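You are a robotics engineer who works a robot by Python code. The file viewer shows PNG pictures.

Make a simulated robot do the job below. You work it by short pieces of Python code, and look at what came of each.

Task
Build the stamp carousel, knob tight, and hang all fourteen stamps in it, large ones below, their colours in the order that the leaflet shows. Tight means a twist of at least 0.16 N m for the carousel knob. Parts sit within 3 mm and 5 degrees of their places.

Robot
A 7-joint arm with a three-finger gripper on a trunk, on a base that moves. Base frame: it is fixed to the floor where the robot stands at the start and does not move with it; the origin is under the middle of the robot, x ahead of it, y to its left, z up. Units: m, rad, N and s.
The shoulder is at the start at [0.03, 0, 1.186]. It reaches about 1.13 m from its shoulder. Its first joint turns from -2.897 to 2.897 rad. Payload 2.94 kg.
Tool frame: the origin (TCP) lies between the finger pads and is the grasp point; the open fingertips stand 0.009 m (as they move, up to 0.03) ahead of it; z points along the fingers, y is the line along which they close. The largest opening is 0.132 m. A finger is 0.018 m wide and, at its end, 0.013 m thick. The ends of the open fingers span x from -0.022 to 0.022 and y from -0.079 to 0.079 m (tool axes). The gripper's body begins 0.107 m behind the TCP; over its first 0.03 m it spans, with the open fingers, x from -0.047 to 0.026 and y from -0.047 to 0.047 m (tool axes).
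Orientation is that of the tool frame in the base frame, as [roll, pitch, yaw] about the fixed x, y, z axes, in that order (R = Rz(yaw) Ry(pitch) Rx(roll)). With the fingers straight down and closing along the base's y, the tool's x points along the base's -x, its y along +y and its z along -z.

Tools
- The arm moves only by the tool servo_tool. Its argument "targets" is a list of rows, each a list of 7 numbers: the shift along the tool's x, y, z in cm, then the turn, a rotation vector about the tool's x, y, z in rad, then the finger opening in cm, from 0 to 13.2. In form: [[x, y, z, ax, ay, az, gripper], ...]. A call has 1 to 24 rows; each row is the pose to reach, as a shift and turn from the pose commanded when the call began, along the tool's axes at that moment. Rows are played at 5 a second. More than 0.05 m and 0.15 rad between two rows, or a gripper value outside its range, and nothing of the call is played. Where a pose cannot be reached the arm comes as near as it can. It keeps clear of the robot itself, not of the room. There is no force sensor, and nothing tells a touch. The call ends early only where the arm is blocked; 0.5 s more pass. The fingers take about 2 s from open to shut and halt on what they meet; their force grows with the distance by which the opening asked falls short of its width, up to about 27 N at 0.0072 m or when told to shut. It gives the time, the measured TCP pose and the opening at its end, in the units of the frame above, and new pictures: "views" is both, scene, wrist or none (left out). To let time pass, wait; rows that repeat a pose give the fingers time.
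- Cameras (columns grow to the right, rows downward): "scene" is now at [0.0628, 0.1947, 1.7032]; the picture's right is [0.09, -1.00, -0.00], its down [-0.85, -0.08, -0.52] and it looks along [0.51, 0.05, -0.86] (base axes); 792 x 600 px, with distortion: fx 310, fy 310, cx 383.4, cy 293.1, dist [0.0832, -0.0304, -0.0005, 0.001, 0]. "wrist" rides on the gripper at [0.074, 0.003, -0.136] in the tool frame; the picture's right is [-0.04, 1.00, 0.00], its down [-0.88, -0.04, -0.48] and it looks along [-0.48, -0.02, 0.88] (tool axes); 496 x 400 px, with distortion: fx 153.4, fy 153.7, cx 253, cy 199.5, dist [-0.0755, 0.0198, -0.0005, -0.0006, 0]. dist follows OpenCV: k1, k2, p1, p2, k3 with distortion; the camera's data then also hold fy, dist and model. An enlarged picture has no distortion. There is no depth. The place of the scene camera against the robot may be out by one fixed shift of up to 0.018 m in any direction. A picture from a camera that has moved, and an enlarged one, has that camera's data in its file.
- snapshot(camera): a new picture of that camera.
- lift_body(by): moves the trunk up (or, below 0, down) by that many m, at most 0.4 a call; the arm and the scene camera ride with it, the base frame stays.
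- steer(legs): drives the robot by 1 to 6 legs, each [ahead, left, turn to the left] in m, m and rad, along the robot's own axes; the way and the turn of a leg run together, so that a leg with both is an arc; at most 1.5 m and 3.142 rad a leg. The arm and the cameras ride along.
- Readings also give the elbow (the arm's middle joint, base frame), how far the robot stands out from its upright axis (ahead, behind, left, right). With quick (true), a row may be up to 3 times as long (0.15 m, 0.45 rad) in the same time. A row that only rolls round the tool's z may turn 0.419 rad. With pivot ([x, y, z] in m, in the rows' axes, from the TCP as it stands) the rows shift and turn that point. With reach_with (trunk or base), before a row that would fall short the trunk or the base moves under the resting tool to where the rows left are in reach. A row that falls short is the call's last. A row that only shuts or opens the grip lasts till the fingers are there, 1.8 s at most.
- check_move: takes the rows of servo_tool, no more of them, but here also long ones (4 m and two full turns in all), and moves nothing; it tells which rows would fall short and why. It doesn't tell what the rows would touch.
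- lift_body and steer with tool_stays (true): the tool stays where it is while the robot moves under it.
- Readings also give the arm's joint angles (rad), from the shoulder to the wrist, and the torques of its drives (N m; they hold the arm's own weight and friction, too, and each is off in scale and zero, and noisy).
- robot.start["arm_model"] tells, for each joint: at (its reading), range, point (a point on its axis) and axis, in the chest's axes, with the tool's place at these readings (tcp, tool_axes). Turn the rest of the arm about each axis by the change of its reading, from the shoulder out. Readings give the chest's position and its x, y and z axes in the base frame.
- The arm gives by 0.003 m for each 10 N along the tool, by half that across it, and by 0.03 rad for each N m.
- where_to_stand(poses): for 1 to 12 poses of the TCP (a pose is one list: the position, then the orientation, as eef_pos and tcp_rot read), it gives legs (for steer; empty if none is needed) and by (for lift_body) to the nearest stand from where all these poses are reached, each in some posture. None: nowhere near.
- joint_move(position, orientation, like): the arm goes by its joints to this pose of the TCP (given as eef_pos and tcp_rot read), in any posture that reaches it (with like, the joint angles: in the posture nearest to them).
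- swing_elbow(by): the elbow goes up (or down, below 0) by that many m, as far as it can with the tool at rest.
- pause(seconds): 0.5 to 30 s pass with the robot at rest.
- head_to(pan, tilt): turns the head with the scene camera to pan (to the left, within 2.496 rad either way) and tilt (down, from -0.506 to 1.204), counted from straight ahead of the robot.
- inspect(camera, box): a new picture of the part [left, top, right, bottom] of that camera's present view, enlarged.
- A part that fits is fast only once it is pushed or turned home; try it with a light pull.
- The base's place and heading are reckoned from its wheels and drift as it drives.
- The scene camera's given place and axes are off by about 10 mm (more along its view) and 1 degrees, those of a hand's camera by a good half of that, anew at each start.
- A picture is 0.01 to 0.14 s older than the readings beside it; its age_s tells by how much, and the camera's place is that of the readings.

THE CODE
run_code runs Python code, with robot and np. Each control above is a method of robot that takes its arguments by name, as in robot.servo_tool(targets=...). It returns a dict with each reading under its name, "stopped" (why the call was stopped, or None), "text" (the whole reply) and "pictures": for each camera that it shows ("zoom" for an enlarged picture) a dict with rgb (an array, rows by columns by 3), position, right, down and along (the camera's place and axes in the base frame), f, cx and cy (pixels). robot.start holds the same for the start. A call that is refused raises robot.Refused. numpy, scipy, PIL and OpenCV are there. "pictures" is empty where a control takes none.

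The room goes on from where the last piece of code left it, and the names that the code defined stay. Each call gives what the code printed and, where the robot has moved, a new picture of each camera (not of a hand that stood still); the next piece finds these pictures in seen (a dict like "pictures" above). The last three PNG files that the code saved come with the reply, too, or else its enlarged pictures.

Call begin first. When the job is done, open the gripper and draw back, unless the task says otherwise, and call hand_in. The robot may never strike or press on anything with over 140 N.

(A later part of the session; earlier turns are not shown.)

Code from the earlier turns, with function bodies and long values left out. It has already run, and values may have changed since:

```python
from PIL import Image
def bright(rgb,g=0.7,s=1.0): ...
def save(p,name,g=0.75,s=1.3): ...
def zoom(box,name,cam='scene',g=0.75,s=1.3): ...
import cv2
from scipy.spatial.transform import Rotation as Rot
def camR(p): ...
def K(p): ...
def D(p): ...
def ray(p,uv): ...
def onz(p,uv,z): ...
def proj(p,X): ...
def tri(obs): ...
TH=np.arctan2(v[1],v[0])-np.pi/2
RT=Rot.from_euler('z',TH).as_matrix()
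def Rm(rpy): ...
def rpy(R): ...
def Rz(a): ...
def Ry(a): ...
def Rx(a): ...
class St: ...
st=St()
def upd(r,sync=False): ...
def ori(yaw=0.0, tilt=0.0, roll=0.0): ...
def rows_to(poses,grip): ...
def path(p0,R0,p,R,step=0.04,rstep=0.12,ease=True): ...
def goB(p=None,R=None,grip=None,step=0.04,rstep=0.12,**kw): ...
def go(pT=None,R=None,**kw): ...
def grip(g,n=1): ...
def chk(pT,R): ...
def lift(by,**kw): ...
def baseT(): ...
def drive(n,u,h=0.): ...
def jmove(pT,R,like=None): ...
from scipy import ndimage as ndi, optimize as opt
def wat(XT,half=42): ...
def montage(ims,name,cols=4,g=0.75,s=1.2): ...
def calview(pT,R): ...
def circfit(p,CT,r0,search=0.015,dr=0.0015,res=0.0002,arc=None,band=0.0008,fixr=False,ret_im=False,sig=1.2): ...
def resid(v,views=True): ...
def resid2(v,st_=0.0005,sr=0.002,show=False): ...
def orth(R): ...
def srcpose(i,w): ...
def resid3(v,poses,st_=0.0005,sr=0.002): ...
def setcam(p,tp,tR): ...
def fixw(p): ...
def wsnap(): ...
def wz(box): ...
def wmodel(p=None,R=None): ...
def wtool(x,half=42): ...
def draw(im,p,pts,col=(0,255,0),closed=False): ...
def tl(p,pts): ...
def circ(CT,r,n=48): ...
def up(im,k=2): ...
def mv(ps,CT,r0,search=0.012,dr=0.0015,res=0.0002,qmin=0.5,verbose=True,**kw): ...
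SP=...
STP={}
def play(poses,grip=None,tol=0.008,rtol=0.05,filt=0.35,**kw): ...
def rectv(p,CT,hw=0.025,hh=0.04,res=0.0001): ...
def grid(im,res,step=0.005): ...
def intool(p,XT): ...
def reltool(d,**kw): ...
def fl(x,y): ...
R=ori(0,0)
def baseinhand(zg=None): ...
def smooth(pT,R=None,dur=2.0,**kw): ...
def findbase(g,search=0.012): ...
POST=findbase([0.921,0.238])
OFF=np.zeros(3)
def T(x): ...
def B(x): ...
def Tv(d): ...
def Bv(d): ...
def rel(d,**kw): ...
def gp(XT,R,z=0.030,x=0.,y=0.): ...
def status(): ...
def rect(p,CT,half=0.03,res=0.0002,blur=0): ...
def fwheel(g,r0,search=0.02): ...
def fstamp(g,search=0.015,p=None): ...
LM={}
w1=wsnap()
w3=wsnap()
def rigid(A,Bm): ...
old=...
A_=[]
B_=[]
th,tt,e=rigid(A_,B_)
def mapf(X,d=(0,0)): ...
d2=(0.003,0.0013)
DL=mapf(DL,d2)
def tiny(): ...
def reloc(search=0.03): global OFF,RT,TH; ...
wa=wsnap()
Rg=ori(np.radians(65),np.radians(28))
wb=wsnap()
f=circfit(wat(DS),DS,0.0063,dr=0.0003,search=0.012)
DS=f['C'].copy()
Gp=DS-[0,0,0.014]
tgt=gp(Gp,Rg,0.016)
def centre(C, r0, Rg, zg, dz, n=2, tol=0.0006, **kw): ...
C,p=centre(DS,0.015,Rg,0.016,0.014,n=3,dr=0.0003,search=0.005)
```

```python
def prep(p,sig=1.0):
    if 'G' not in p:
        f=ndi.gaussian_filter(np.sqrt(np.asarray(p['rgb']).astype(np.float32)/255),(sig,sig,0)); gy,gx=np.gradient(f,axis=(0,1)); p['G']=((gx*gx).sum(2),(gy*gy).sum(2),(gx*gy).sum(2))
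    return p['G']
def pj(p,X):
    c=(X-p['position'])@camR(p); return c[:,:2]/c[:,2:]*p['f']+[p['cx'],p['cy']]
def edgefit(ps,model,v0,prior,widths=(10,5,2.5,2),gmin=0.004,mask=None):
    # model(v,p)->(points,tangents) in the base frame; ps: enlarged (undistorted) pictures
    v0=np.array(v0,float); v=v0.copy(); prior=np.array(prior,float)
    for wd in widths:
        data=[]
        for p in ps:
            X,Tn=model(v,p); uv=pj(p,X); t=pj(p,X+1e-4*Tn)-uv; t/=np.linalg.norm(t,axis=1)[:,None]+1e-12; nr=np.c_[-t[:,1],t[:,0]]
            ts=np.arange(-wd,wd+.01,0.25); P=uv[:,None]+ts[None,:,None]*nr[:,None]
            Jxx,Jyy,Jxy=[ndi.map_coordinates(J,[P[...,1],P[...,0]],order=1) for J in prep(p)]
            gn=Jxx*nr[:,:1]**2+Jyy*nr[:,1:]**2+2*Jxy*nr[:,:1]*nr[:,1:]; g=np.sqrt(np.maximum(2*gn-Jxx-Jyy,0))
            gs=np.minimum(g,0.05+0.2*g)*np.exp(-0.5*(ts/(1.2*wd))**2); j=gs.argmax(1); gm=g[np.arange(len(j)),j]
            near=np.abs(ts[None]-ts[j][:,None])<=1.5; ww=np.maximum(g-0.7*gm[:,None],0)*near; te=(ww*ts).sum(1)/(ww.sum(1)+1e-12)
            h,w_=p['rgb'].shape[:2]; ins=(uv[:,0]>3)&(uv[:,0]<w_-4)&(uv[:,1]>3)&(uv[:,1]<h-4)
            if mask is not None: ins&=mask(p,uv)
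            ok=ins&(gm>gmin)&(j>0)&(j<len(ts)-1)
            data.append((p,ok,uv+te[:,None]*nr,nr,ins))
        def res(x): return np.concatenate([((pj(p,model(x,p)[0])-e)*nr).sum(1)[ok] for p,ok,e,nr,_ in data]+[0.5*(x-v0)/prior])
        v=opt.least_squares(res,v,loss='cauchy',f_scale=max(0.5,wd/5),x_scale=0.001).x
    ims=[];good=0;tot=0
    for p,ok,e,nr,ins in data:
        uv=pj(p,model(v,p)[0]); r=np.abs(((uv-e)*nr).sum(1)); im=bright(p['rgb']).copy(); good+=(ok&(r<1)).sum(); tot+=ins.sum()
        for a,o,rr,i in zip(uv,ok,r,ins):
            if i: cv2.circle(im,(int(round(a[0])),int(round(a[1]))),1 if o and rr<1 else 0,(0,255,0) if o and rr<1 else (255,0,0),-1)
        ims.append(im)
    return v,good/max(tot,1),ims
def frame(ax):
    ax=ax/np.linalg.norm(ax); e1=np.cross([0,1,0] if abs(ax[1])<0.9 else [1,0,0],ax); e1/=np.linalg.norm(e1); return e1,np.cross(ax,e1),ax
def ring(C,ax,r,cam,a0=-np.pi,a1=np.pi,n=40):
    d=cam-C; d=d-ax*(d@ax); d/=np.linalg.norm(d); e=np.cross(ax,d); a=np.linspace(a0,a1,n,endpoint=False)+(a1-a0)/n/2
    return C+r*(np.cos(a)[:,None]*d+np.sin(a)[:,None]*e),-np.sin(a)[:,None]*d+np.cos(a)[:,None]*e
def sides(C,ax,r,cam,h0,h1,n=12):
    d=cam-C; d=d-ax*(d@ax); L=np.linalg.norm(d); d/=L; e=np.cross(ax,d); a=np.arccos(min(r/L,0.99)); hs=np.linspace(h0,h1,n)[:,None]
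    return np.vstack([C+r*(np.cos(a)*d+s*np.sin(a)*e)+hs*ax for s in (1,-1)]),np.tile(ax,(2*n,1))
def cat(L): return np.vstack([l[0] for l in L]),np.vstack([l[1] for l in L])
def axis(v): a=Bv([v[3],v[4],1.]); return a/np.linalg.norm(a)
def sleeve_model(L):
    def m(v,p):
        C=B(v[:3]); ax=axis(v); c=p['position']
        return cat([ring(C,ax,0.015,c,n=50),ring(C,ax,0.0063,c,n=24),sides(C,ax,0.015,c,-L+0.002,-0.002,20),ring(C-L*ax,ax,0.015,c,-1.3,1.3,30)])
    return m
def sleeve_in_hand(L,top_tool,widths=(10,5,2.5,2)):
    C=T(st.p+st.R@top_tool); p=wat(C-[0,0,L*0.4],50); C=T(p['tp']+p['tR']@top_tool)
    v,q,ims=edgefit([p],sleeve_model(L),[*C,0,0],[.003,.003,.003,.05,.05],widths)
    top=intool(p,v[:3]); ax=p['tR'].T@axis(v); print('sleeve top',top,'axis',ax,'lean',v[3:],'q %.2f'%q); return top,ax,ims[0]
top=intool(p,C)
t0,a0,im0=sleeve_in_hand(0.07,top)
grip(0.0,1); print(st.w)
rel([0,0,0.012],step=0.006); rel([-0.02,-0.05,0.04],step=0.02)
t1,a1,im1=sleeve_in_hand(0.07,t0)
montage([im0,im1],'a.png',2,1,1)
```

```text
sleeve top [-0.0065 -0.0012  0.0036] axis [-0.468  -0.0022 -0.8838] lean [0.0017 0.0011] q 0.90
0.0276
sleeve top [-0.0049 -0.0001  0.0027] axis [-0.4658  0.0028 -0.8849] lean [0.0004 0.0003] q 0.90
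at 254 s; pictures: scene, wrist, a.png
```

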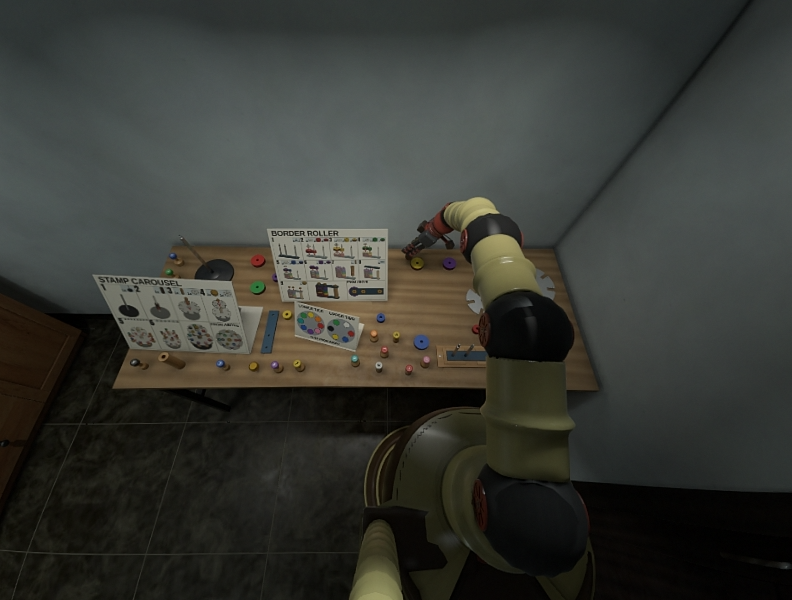

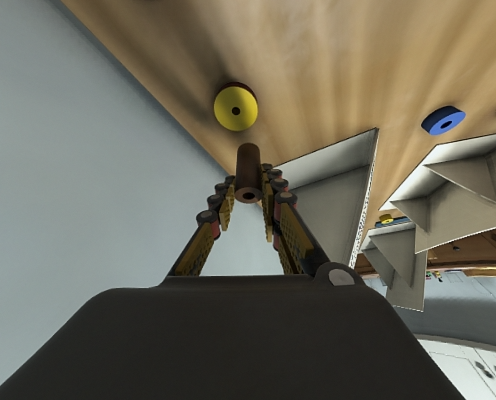

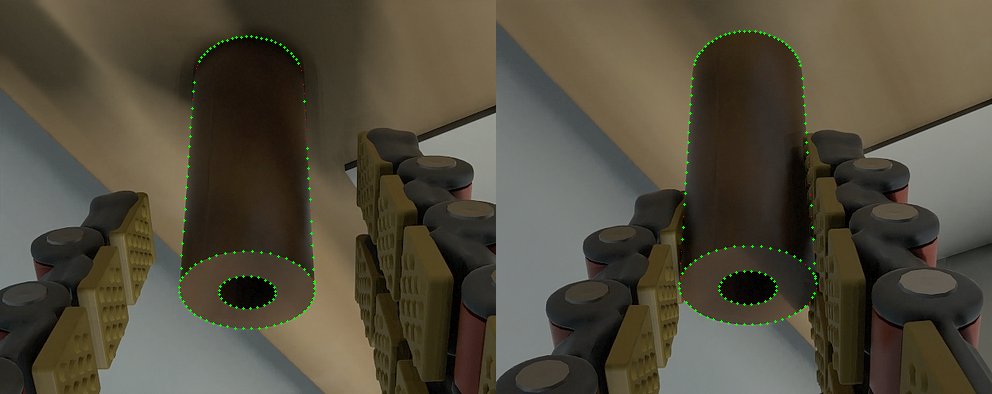

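```python
go([0.90,-0.66,1.00],Rg); go([0.78,-0.66,1.26],ori(np.radians(80),np.radians(28)))
drive(0.16,0.12,0)
Rp=ori(np.radians(80),np.radians(28))
go([0.88,0.19,1.24],Rp); reloc(); Rp=ori(np.radians(80),np.radians(28)); status()
r=upd(robot.head_to(pan=-0.05,tilt=0.85))
ZTIP=1.051
def post_model(v,p,base=True):
    c=p['position']; ax=np.array([0,0,1.]); P=lambda z:B([v[0],v[1],z]); zt=v[2]
    L=[sides(P(0),ax,0.006,c,st.plow,zt-0.018,20),sides(P(zt),ax,0.003,c,-0.009,-0.002,5),ring(P(zt),ax,0.002,c,n=12)]
    if st.plow<0.83: L.append(ring(P(0.8046),ax,0.0752,c,n=60))
    return cat(L)
st.plow=0.82
pa=wat([*POST,1.03]); pb=wat([*POST,0.81],50)
v,q,ims=edgefit([pa,pb],post_model,[*POST,ZTIP],[.005,.005,.002],widths=(14,7,3,2)); print(v,q,POST)
montage(ims,'a.png',2,1,1)
```

```text
reloc: too few 0
tcpT [0.8796 0.1916 1.2403] err mm [-0.3  1.1  0.2] rot [-0.0011 -0.0013 -0.0049] w 0.0276 
 q [ 0.079  0.4    0.675  1.134  0.606  0.967 -1.836] tau [ -0.89 -38.76 -17.21 -17.26   0.91   0.31  -0.02] base [ 0.1624  0.1188 -0.0081] elbow [0.4919 0.0947 1.6959] chest z 1.4196
[0.9172 0.2234 1.0701] 0.7857142857142857 [0.9198 0.2398]
at 266 s; pictures: scene, wrist, a.png
```

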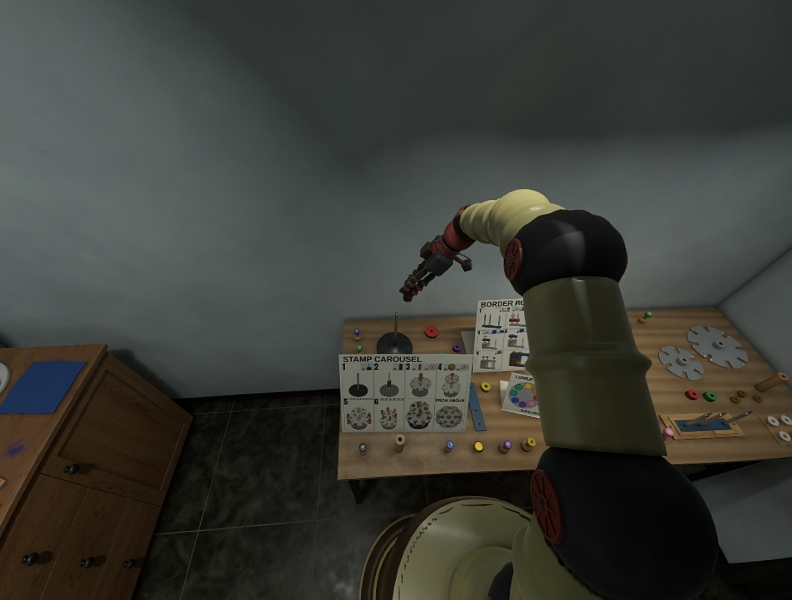

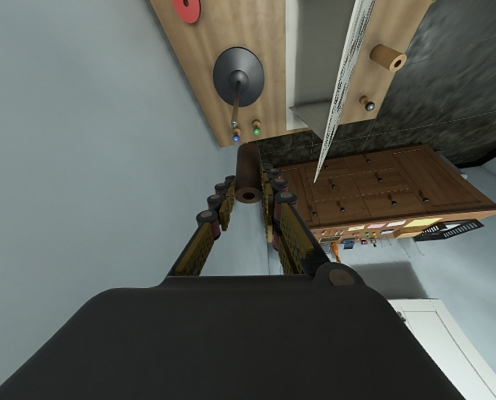

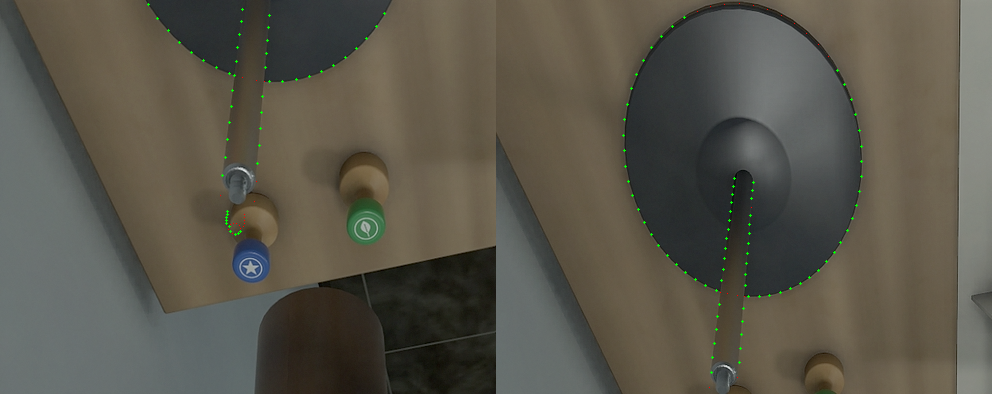

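```python
f=circfit(pb,[*POST,0.8046],0.0752,dr=0.0005,search=0.03,res=0.0004); print(f['C'],f['q'])
OFF[:2]+=f['C'][:2]-POST
for k in ['blueL','greenL']:
    f=fstamp(STP[k],0.01,pa); print(k,f['C']-STP[k],f['q'])
def findpost(widths=(6,3,2),zs=0.0005):
    ps=[wat([*POST,1.02])]+([wat([*POST,0.81],50)] if st.plow<0.83 else [])
    v,q,ims=edgefit(ps,post_model,[*POST,ZTIP],[.005,.005,zs],widths=widths); print('post',v,'q %.2f'%q); return v,ims,ps[0]
v,ims,p=findpost()
def place(XT,R,xt,**kw): return go(np.array(XT)-Tv(R@xt),R,**kw)
bot=t1-0.07*a1
def upright(R,ax):
    a=R@ax; c=np.cross(a,[0,0,1.]); return Rot.from_rotvec(c).as_matrix()@R
Rq=upright(Rp,a1)
place([v[0],v[1],ZTIP+0.04],Rq,bot); place([v[0],v[1],ZTIP+0.008],Rq,bot,step=0.01); status()
t2,a2,im=sleeve_in_hand(0.07,t1,(5,2.5,2)); bot=t2-0.07*a2
v,ims,p=findpost(); print('bottom - post',T(p['tp']+p['tR']@bot)-v)
def sat(XT,half=66):
    S=st.S; u,v=proj(S,B(XT))[0]; hv=half*600/792
    return robot.inspect(camera='scene',box=[int(u-half),int(v-hv),int(u+half),int(v+hv)])['pictures']['zoom']
st.S=robot.snapshot(camera='scene')['pictures']['scene']; s=sat([*POST,1.06])
montage([ims[0],im,up(bright(s['rgb'],0.8,1.3)[200:400,270:520])],'a.png',3,1,1)
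```

```text
[0.9169 0.2233 0.8046] 0.85
blueL [0.001  0.0002 0.    ] 1.0
greenL [0.001  0.0008 0.    ] 1.0
post [0.92   0.2399 1.0521] q 0.85
tcpT [0.9168 0.2352 1.1293] err mm [-1.4  0.6  0.1] rot [-0.0002 -0.0011  0.003 ] w 0.0276 
 q [ 0.035  0.635  0.681  0.986  0.648  0.878 -1.873] tau [ -1.54 -42.96 -17.41 -16.98   0.68   0.42   0.09] base [ 0.1653  0.1352 -0.0081] elbow [0.5531 0.123  1.6152] chest z 1.4182
sleeve top [-0.0049 -0.0001  0.0028] axis [-0.4657  0.0009 -0.8849] lean [ 0.0003 -0.0006] q 0.85
post [0.9214 0.2406 1.0514] q 0.76
bottom - post [-0.0035 -0.0007  0.0076]
at 269 s; pictures: scene, wrist, a.png
```

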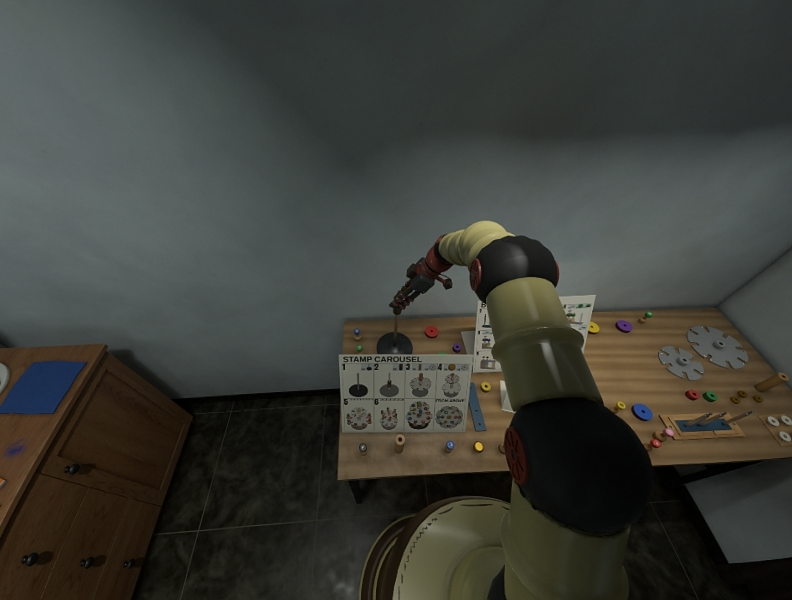

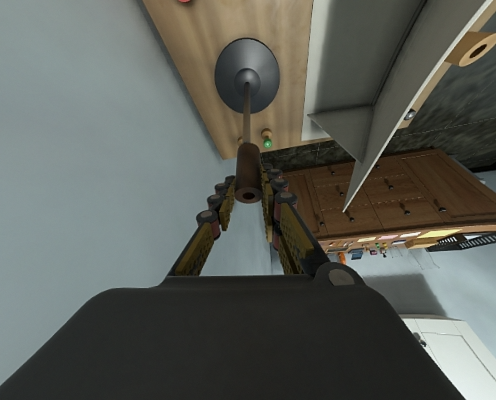

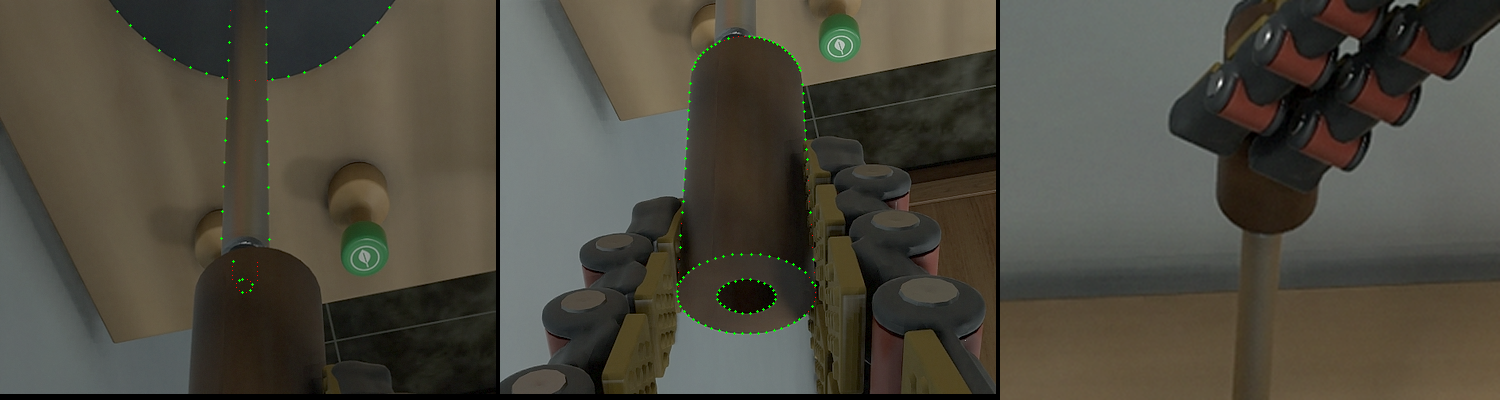

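```python
def post_model(v,p):
    c=p['position']; ax=np.array([0,0,1.]); P=lambda z:B([v[0],v[1],z]); zt=v[2]
    L=[sides(P(0),ax,0.006,c,st.plow,min(zt-0.018,st.phigh),20)]
    if st.phigh>1.06: L+=[sides(P(zt),ax,0.003,c,-0.009,-0.002,5),ring(P(zt),ax,0.002,c,n=12)]
    if st.plow<0.83: L.append(ring(P(0.8046),ax,0.0752,c,1.0,2*np.pi-1.0,n=60))
    return cat(L)
def findpost(widths=(6,3,2),zs=0.0005,show=False):
    ps=[wat([*POST,min(1.02,st.phigh-0.02)])]+([wat([*POST,0.81],50)] if st.plow<0.83 else [])
    v,q,ims=edgefit(ps,post_model,[*POST,ZTIP],[.005,.005,zs],widths=widths); st.pq=q
    if show: print('post',v,'q %.2f'%q)
    return v,ims,ps[0]
def align(bot,n=4,tol=0.0006,gain=0.7):
    for i in range(n):
        st.phigh=T(st.p+st.R@bot)[2]-0.02
        v,ims,p=findpost(); b=T(p['tp']+p['tR']@bot); d=b[:2]-v[:2]; print(' z %.4f off'%b[2],np.round(d*1000,1),'post',v[:2],'q %.2f'%st.pq,'tau',st.tau)
        if np.linalg.norm(d)<tol or i==n-1: break
        g=1. if np.linalg.norm(d)>0.002 else gain
        rel([-g*d[0],-g*d[1],0],step=0.01)
    return ims
align(bot)
rel([0,0,-0.015],step=0.004); align(bot)
rel([0,0,-0.007],step=0.002,filt=0); align(bot,1); print(st.err)
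rel([0,0,-0.006],step=0.002,filt=0); ims=align(bot,1); print(st.err)
t2,a2,im=sleeve_in_hand(0.07,t2,(5,2.5,2))
montage([ims[0],im],'a.png',3,1,1)
```

```text
z 1.0590 off [-3.5 -0.7] post [0.9214 0.2406] q 0.89 tau [ -1.54 -42.96 -17.41 -16.98   0.68   0.42   0.09]
 z 1.0579 off [ 0.4 -0.5] post [0.921  0.2401] q 0.87 tau [ -1.53 -43.53 -17.23 -16.88   0.84   0.29   0.02]
 z 1.0574 off [ 0.2 -0. ] post [0.9197 0.239 ] q 0.89 tau [ -1.77 -43.15 -17.5  -16.52   0.85   0.3   -0.01]
 z 1.0430 off [0.7 0.1] post [0.9211 0.2404] q 0.90 tau [ -1.45 -42.97 -17.17 -16.97   0.8    0.33   0.01]
 z 1.0424 off [0.1 0.3] post [0.9211 0.2398] q 0.90 tau [ -1.77 -43.58 -17.28 -16.29   0.85   0.37   0.02]
 z 1.0352 off [ 0.  -0.5] post [0.921  0.2404] q 0.90 tau [ -1.44 -43.33 -17.2  -16.87   0.83   0.39   0.02]
[ 0.0003 -0.0005 -0.0009]
 z 1.0289 off [-0.4 -0.9] post [0.9215 0.241 ] q 0.86 tau [ -1.6  -43.9  -17.32 -16.57   0.81   0.33   0.  ]
[ 0.0005 -0.0004 -0.002 ]
sleeve top [-0.0049 -0.0001  0.0028] axis [-0.4655  0.0011 -0.8851] lean [ 0.0006 -0.0001] q 0.91
at 276 s; pictures: scene, wrist, a.png
```

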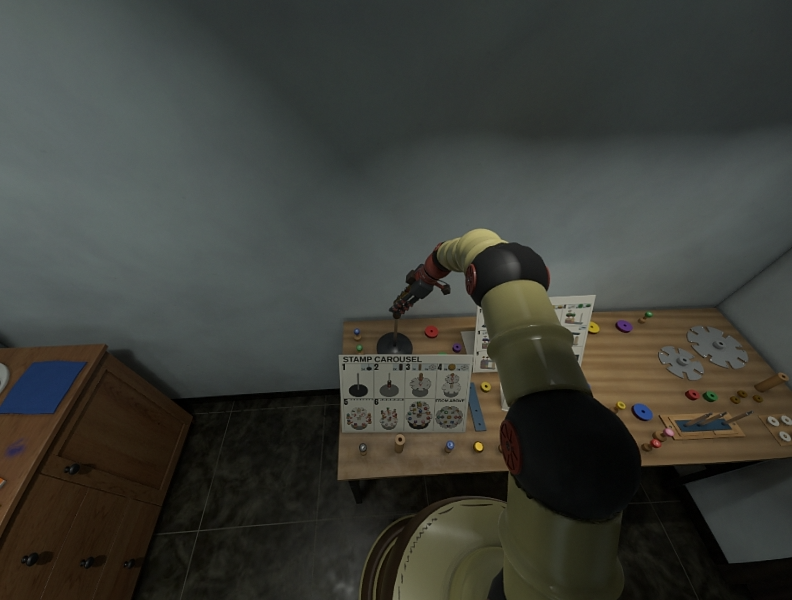

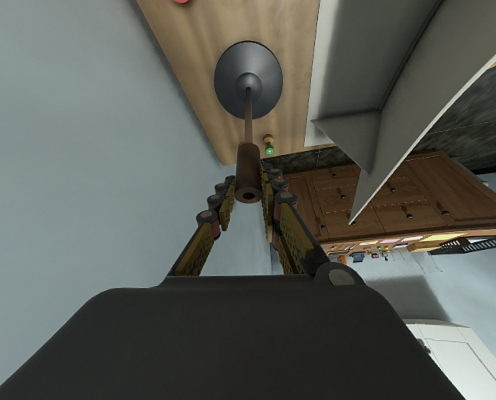

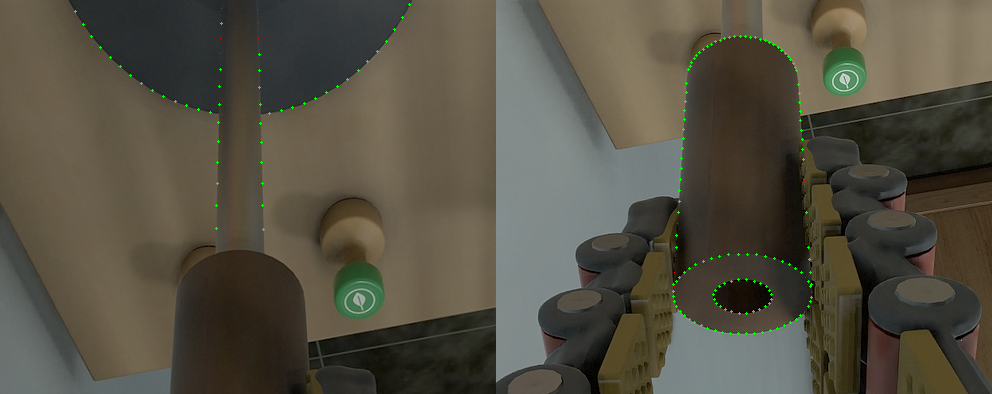

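```python
POST=np.array([0.9208,0.2402])
def slide(xt,zend,stepz=0.03):
    while True:
        b=T(st.cp+st.cR@xt)
        if b[2]-zend<0.0005: break
        z=max(zend,b[2]-stepz)
        place([*POST,z],Rq,xt,step=0.008,filt=0.25); print(' z %.4f'%z,'err',np.round(Tv(st.err)*1000,1),'tau',st.tau)
def touch(xt,zmin,dz=0.001,thr=2.5):
    t0=st.tau.copy()
    while T(st.cp+st.cR@xt)[2]>zmin:
        rel([0,0,-dz],filt=0); d=st.tau-t0; s=(d[1]+d[2]+d[3]); print(' cz %.4f mz %.4f'%(T(st.cp+st.cR@xt)[2],T(st.p+st.R@xt)[2]),'dtau',np.round(d,2))
        if s>thr: return True
    return False
bot=t2-0.07*a2
slide(bot,0.824)
t2,a2,im=sleeve_in_hand(0.07,t2,(5,2.5,2)); montage([im],'a.png',1,1,1)
```

```text
z 1.0004 err [-0.7  0.5 -0.4] tau [ -1.65 -42.21 -16.62 -15.21   0.43   0.77   0.08]
 z 0.9703 err [-0.4  1.  -1.6] tau [ -0.61 -44.   -16.3  -14.24   0.46   0.6    0.04]
 z 0.9399 err [-0.7 -0.4 -0.6] tau [  1.26 -44.24 -16.29 -14.83   0.27   0.2    0.06]
 z 0.9097 err [-1.4 -1.1 -0.5] tau [  2.5  -43.36 -15.32 -14.23   0.16   0.28   0.01]
 z 0.8796 err [-1.1  0.4 -0.5] tau [ -0.44 -45.67 -15.73 -13.87   0.31   0.37   0.09]
 z 0.8495 err [-0.4 -0.8 -0.4] tau [ -1.16 -44.56 -14.5  -12.4    0.42   0.76   0.02]
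 z 0.8240 err [-0.  -1.   1.6] tau [ -1.42 -46.26 -15.76 -14.1    0.5    0.56   0.07]
sleeve top [-0.005  -0.0001  0.0028] axis [-0.4656  0.0018 -0.885 ] lean [0.0015 0.0015] q 0.74
at 287 s; pictures: scene, wrist, a.png
```

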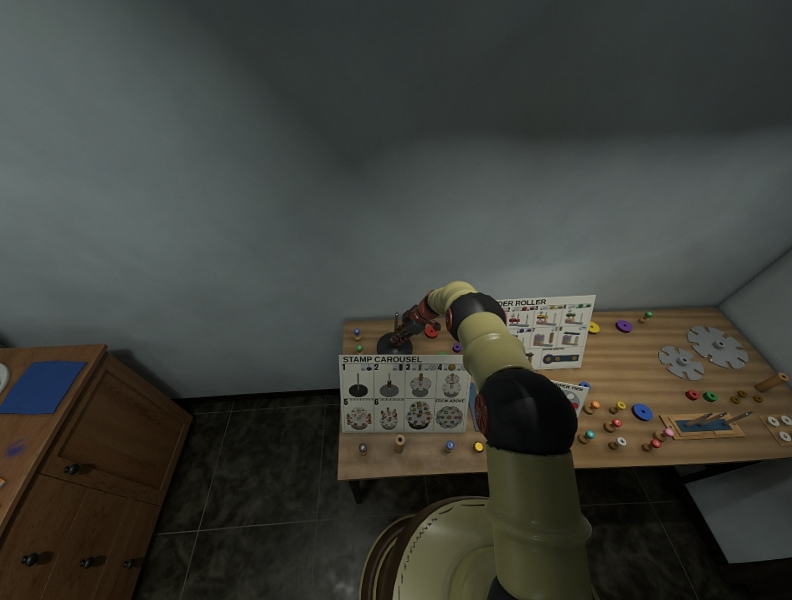

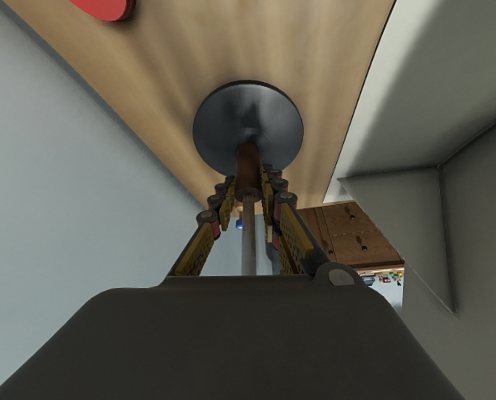

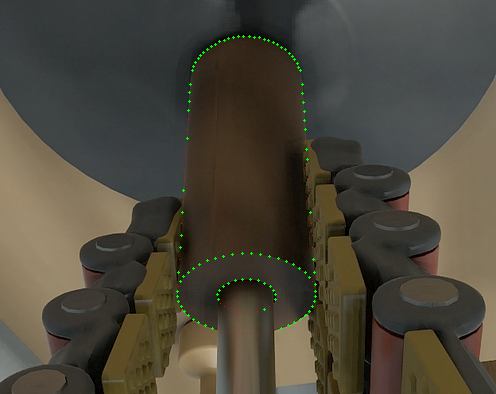

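```python
rel([0,0,-0.005],step=0.002,filt=0)
print(touch(bot,0.812,0.0012,3.0))
grip(5.0); upd(st.r,True)
reltool([0,0,-0.05],step=0.015)
p=wat([*POST,0.86],50)
def seated_model(L,r=0.015):
    def m(v,p):
        C=B(v[:3]); ax=np.array([0,0,1.]); c=p['position']
        return cat([ring(C,ax,r,c,-2.4,2.4,n=50),sides(C,ax,r,c,-L+0.002,-0.002,20),ring(C-L*ax,ax,r,c,-1.3,1.3,30),ring(B([v[0],v[1],0.8046]),ax,0.0752,c,-2.0,2.0,40)])
    return m
v,q,ims=edgefit([p],seated_model(0.07),[*POST,0.8845],[.003,.003,.003]); print(v,q); montage(ims,'a.png',1,1,1)
```

```text
cz 0.8182 mz 0.8221 dtau [ 0.44  1.98  0.56  0.69 -0.12 -0.33 -0.06]
True
[0.9209 0.2416 0.887 ] 0.47101449275362317
at 291 s; pictures: scene, wrist, a.png
```

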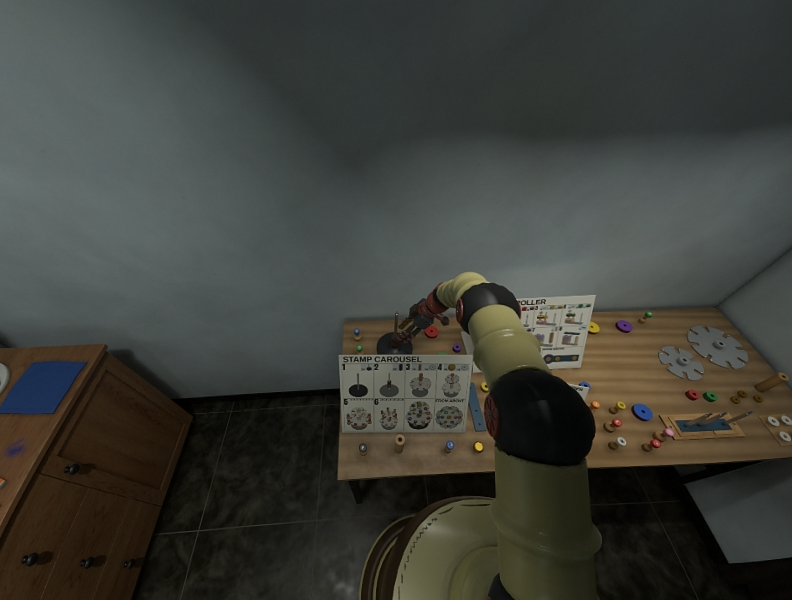

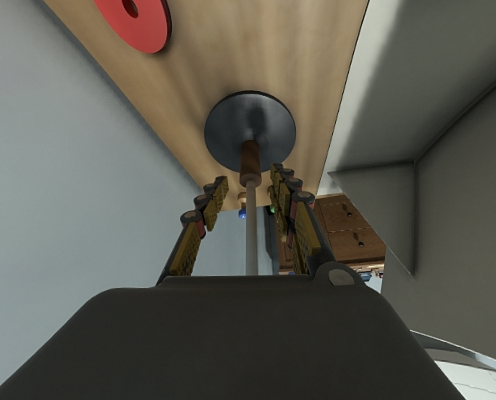

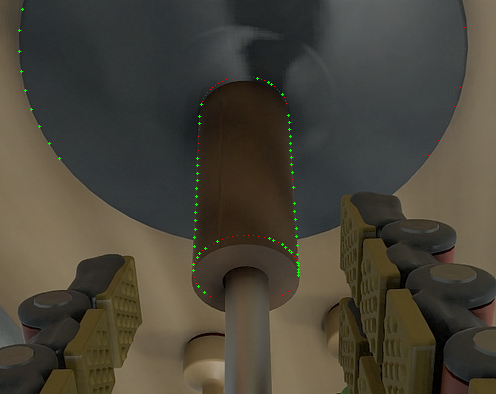

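```python
v,q,ims=edgefit([p],seated_model(0.07),[*POST,0.892],[.003,.003,.003]); print(v,q); 
reltool([0,0,-0.03]); go([0.89,0.14,1.22],Rp); go([0.75,0.10,1.26],ori(0,0),grip=13.2)
drive(0.16,-0.74,0)
go([0.80,-0.76,1.10],ori(0,0)); reloc(); status()
r=upd(robot.head_to(pan=-0.3,tilt=1.05))
f=circfit(wat(DL),DL,0.0063,dr=0.0003,search=0.012); print(f['C'],DL,f['q'])
montage(ims,'a.png',1,1,1)
```

```text
[0.9206 0.2397 0.892 ] 0.7794117647058824
reloc n=5 dth -0.0041 shift [-0.0038  0.0158] res [0.3 0.6 0.2 0.1 0.3]
tcpT [ 0.8041 -0.7758  1.1017] err mm [-0.  -0.2  1.1] rot [-0.0014  0.0003  0.0012] w 0.132 
 q [ 0.047  0.461  0.709  1.299  0.     0.67  -0.061] tau [ -1.66 -36.88 -15.82 -14.41  -0.01   0.03   0.02] base [ 0.1548 -0.7403 -0.0119] elbow [ 0.5041 -0.7599  1.6679] chest z 1.4197
[ 0.8965 -1.0539  0.8243] [ 0.8973 -1.0527  0.8243] 1.0
at 306 s; pictures: scene, wrist, a.png
```

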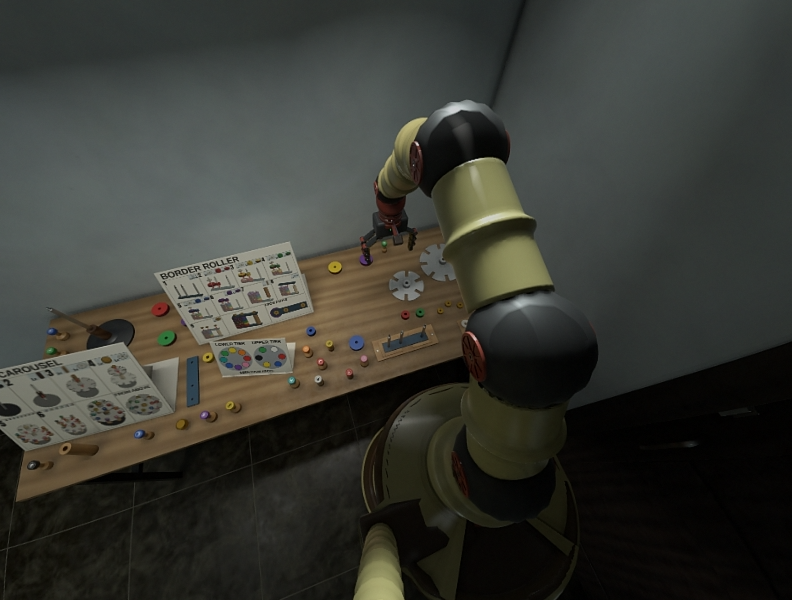

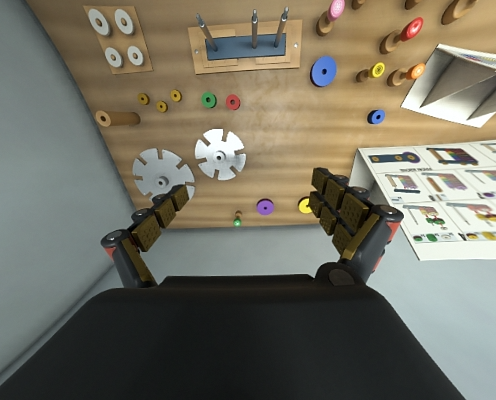

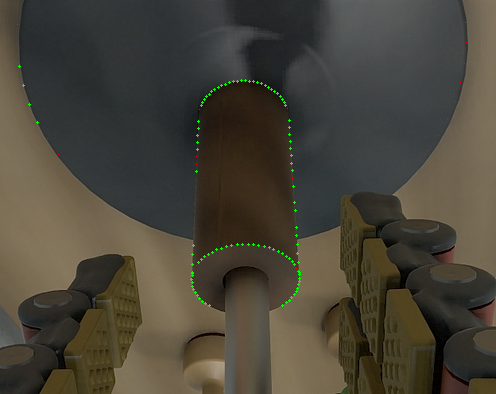

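```python
DISC={'L':(0.098,8,0.0675),'S':(0.072,6,0.0415)}
def disc_pts(C,ax,ang,kind,cam,hub=True,slots=None):
    Rr,N,Re=DISC[kind]; e1=Bv([1,0,0.]); e1=e1-ax*(e1@ax); e1/=np.linalg.norm(e1); e2=np.cross(ax,e1); X=[];Tn=[]
    for k in (range(N) if slots is None else slots):
        a=ang+2*np.pi*k/N; d=np.cos(a)*e1+np.sin(a)*e2; t=np.cross(ax,d)
        for s in (1,-1):
            for r in np.linspace(Re+0.002,Rr-0.011,5): X.append(C+r*d+s*0.0065*t);Tn.append(d)
        for y in (-.004,0,.004): X.append(C+Re*d+y*t);Tn.append(t)
        m=0.012/Rr
        for b in np.linspace(a+m,a+2*np.pi/N-m,8):
            d2=np.cos(b)*e1+np.sin(b)*e2; X.append(C+Rr*d2);Tn.append(np.cross(ax,d2))
    L=[(np.array(X),np.array(Tn))]
    if hub: L+=[ring(C+0.019*ax,ax,0.016,cam,n=24),ring(C+0.019*ax,ax,0.0063,cam,n=24)]
    return cat(L)
def disc_model(kind,hub=True,slots=None):
    return lambda v,p: disc_pts(B(v[:3]),axis(v),v[5],kind,p['position'],hub,slots)
def edge_score(p,X,Tn,sig=2.0):
    key='G%.1f'%sig
    if key not in p:
        q={'rgb':p['rgb']}; p[key]=prep(q,sig)
    uv=pj(p,X); t=pj(p,X+1e-4*Tn)-uv; t/=np.linalg.norm(t,axis=1)[:,None]+1e-12; nr=np.c_[-t[:,1],t[:,0]]
    Jxx,Jyy,Jxy=[ndi.map_coordinates(J,[uv[:,1],uv[:,0]],order=1) for J in p[key]]
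    gn=Jxx*nr[:,0]**2+Jyy*nr[:,1]**2+2*Jxy*nr[:,0]*nr[:,1]; return np.minimum(np.sqrt(np.maximum(2*gn-Jxx-Jyy,0)),0.02).sum()
def disc_angle(ps,CT,kind):
    N=DISC[kind][1]; A=np.arange(0,2*np.pi/N,0.006); ax=np.array([0,0,1.])
    s=[sum(edge_score(p,*disc_pts(B(CT),ax,a,kind,p['position'],False)) for p in ps) for a in A]; return A[int(np.argmax(s))]
DL=f['C'].copy()
Rg=ori(np.radians(90),np.radians(-15))
tgt=gp(DL-[0,0,0.0115],Rg,0.030,x=-0.0015)
print(chk(tgt,Rg))
go([0.86,-0.95,1.05],Rg,grip=5.0); go(tgt+[0,0,0.04],Rg,step=0.03); status()
p=wat(DL,100); Cd=DL-[0,0,0.019]; f=circfit(p,DL,0.0063,dr=0.0003,search=0.006); Cd[:2]=f['C'][:2]
a=disc_angle([p],Cd,'L'); v,q,ims=edgefit([p],disc_model('L'),[*Cd,0,0,a],[.003,.003,.002,.02,.02,.05],(4,2.5,2)); print(v,np.degrees(v[5]),q); montage([up(ims[0])],'a.png',1,1,1)
```

```text
every row is in reach
tcpT [ 0.8961 -1.0478  0.8826] err mm [-0.2 -0.1  0.3] rot [ 0.0005 -0.0018 -0.0026] w 0.0495 
 q [ 0.311  1.264  0.422  0.709 -0.391  0.695 -1.592] tau [ -1.07 -48.68 -16.14 -15.65  -0.3    0.07   0.01] base [ 0.1548 -0.7403 -0.0119] elbow [ 0.594  -0.8791  1.4202] chest z 1.4185
[ 0.8961 -1.0542  0.8055  0.0007  0.0029  0.6203] 35.54309548720609 0.8194444444444444
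at 313 s; pictures: scene, wrist, a.png
```

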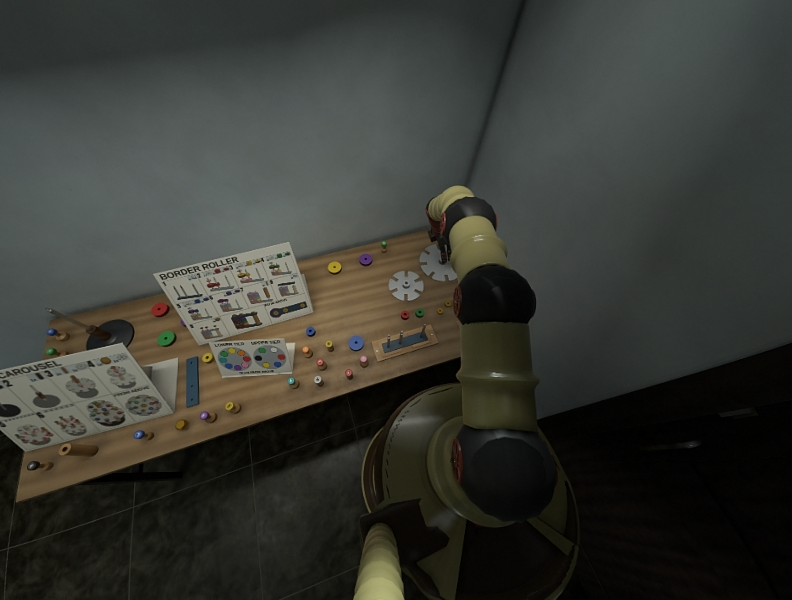

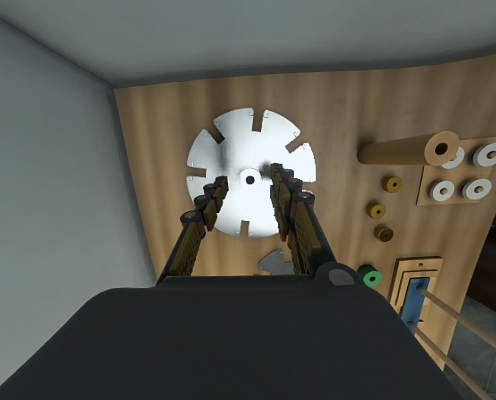

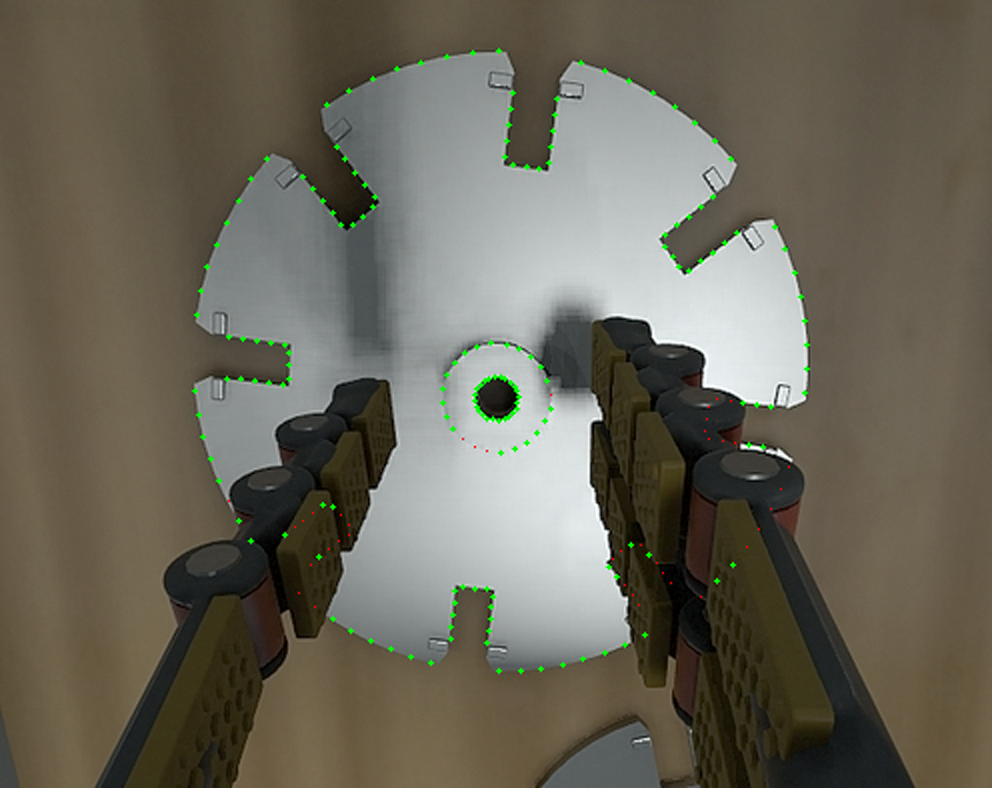

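```python
def fitdisc(kind,v0,widths=(4,2.5,2),half=100,prior=(.003,.003,.002,.03,.03,.05),**kw):
    p=wat(v0[:3],half); v,q,ims=edgefit([p],disc_model(kind,**kw),v0,prior,widths); return v,q,p,ims[0]
hubT=np.array([v[0],v[1],0.8245])
go(gp(hubT-[0,0,0.009],Rg,0.030,x=-0.0015),Rg,step=0.01)
v,q,p,im=fitdisc('L',v); x=intool(p,v[:3]+[0,0,0.0075])-[-0.0015,0,0.03]; print(v,q,x)
reltool(x); v,q,p,im=fitdisc('L',v); x=intool(p,v[:3]+[0,0,0.0075])-[-0.0015,0,0.03]; print(v,q,x,intool(p,v[:3]))
grip(0.0); print(st.w)
def disc_in_hand(kind,ct,ang,half=100):
    C=T(st.p+st.R@ct); v,q,p,im=fitdisc(kind,[*C,0,0,ang],half=half); c=intool(p,v[:3]); ax=p['tR'].T@axis(v)
    print('t',st.r['clock'],'disc in tool',c,'lean',v[3:5],'ang %.1f q %.2f'%(np.degrees(v[5]),q)); return c,ax,v[5],im
c0=intool(p,v[:3])
rel([0,0,0.02],step=0.007); c1,ax1,an,im=disc_in_hand('L',c0,v[5])
upd(robot.pause(seconds=3)); c1,ax1,an,im=disc_in_hand('L',c1,an); montage([im],'a.png',1,1,1)
```

```text
[ 0.8969 -1.0534  0.8051 -0.0012  0.0009  0.6228] 0.8497652582159625 [-0.0012 -0.0012  0.0025]
[ 0.8972 -1.0542  0.8055 -0.0008  0.0004  0.622 ] 0.8373205741626795 [0.0007 0.     0.0004] [-0.0028  0.0001  0.0377]
0.0305
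t 317.3 disc in tool [-0.0023  0.0002  0.0376] lean [-0.      0.0013] ang 35.7 q 0.84
t 320.3 disc in tool [-0.0023  0.0003  0.0376] lean [-0.0005  0.0016] ang 35.7 q 0.86
at 320 s; pictures: scene, wrist, a.png
```

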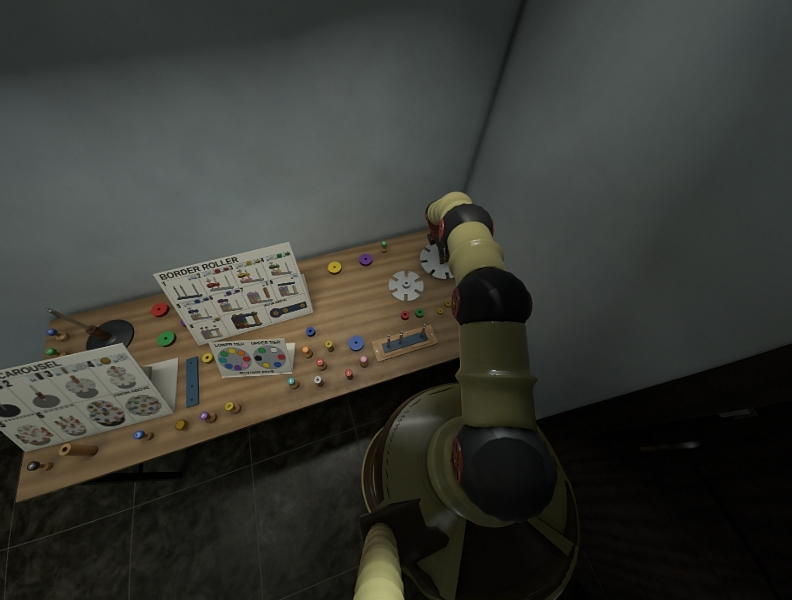

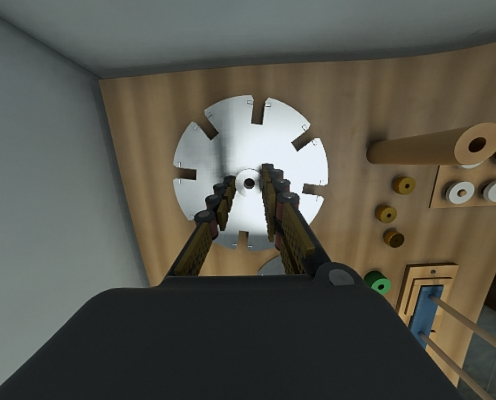

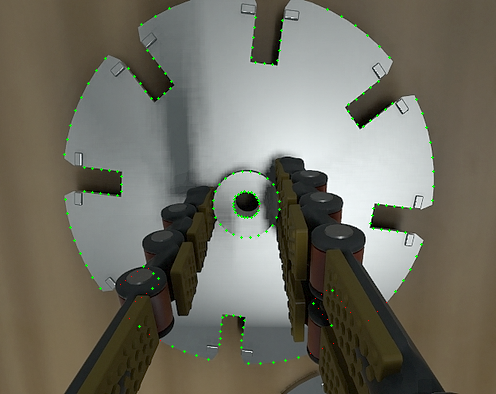

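```python
smooth([0.88,-1.02,1.02],Rg,1.6); smooth([0.78,-0.76,1.24],Rg,2.6)
c1,ax1,an,im=disc_in_hand('L',c1,an)
drive(0.16,0.13,0)
c1,ax1,an,im=disc_in_hand('L',c1,an)
r=upd(robot.head_to(pan=-0.05,tilt=0.85))
smooth([0.90,0.38,1.17],ori(np.radians(90),np.radians(-15)),2.4); status()
LM['base']=(np.array([*POST,0.8046]),0.0752)
def fwheel(g,r0,search=0.02): return circfit(wat(g,42 if r0<0.05 else 56),g,r0,search=search,dr=0.0003,res=0.0003 if r0<0.05 else 0.0004)
reloc(); Rg=ori(np.radians(90),np.radians(-15))
st.plow=0.90; st.phigh=1.1
v,ims,p=findpost(show=True); montage(ims,'a.png',2,1,1)
```

```text
t 326.0 disc in tool [-0.0021  0.0003  0.0377] lean [0.0023 0.0218] ang 35.8 q 0.85
t 331.6 disc in tool [-0.0021  0.0003  0.0377] lean [0.0017 0.0249] ang 37.2 q 0.86
tcpT [0.8985 0.3794 1.1701] err mm [-1.  -0.4  0.1] rot [-0.0007 -0.003  -0.0009] w 0.0305 
 q [-0.408  0.855  0.349  0.878 -0.26   1.171 -1.031] tau [ -1.   -51.4  -19.14 -19.53  -0.54   0.47  -0.04] base [0.1534 0.1246 0.0161] elbow [0.54   0.287  1.6031] chest z 1.4127
reloc n=3 dth 0.0000 shift [-0.0001 -0.0063] res [0.1 0.1 0.1]
post [0.9207 0.2398 1.0509] q 0.31
at 335 s; pictures: scene, wrist, a.png
```

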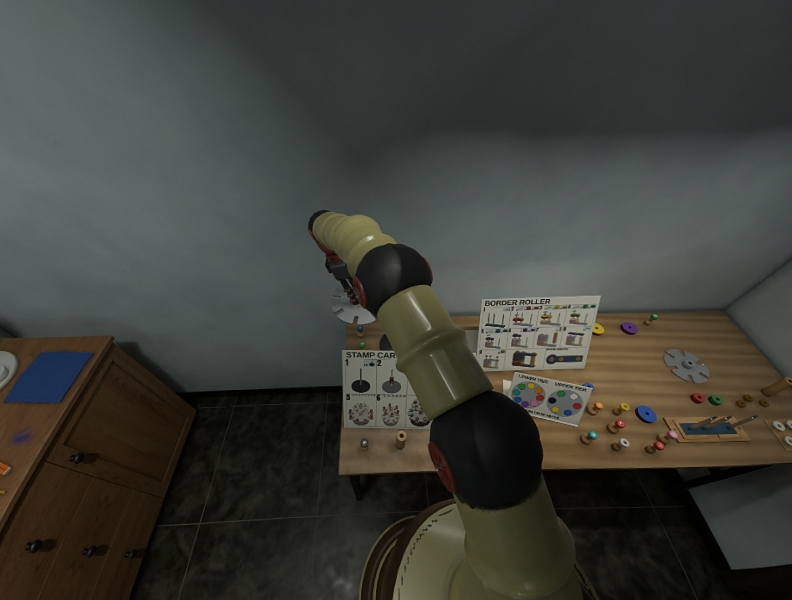

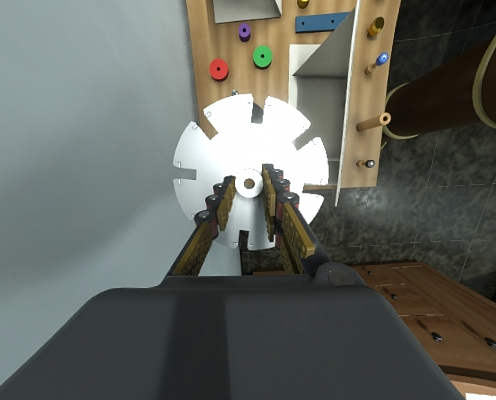

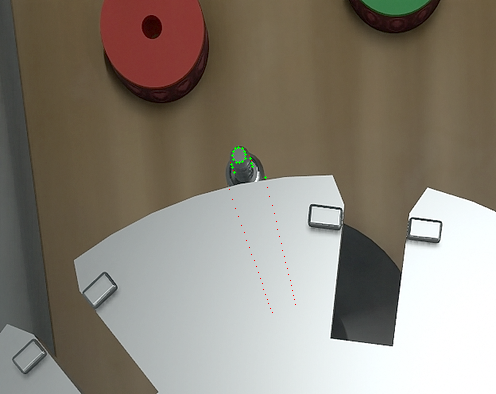

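```python
c1,ax1,an,im=disc_in_hand('L',c1,an)
Rq=upright(Rg,ax1); bot=c1-0.005*ax1
smooth(np.array([*POST,ZTIP+0.03])-Tv(Rq@bot),Rq,1.6); place([*POST,ZTIP+0.004],Rq,bot,step=0.008)
c1,ax1,an,im=disc_in_hand('L',c1,an); bot=c1-0.005*ax1
def borepic(zs=(1.051,),name='a.png'):
    p=wat([*POST,1.06]); b=T(p['tp']+p['tR']@bot); print('bottom',b,'off',np.round((b[:2]-POST)*1000,1))
    r_=rect(p,[*b[:2],ZTIP],0.012,0.00005); r_=grid(bright(r_,0.6,1.5),0.00005,0.002)
    montage([bright(p['rgb']),r_],name,2,1,1); return p,b
p,b=borepic()
```

```text
t 335.5 disc in tool [-0.0021  0.0003  0.0377] lean [-0.0006  0.0304] ang 36.0 q 0.85
t 339.1 disc in tool [-0.002   0.0004  0.0377] lean [-0.0002  0.0006] ang 36.1 q 0.86
bottom [0.9209 0.2398 1.054 ] off [ 0.1 -0.4]
at 339 s; pictures: scene, wrist, a.png
```

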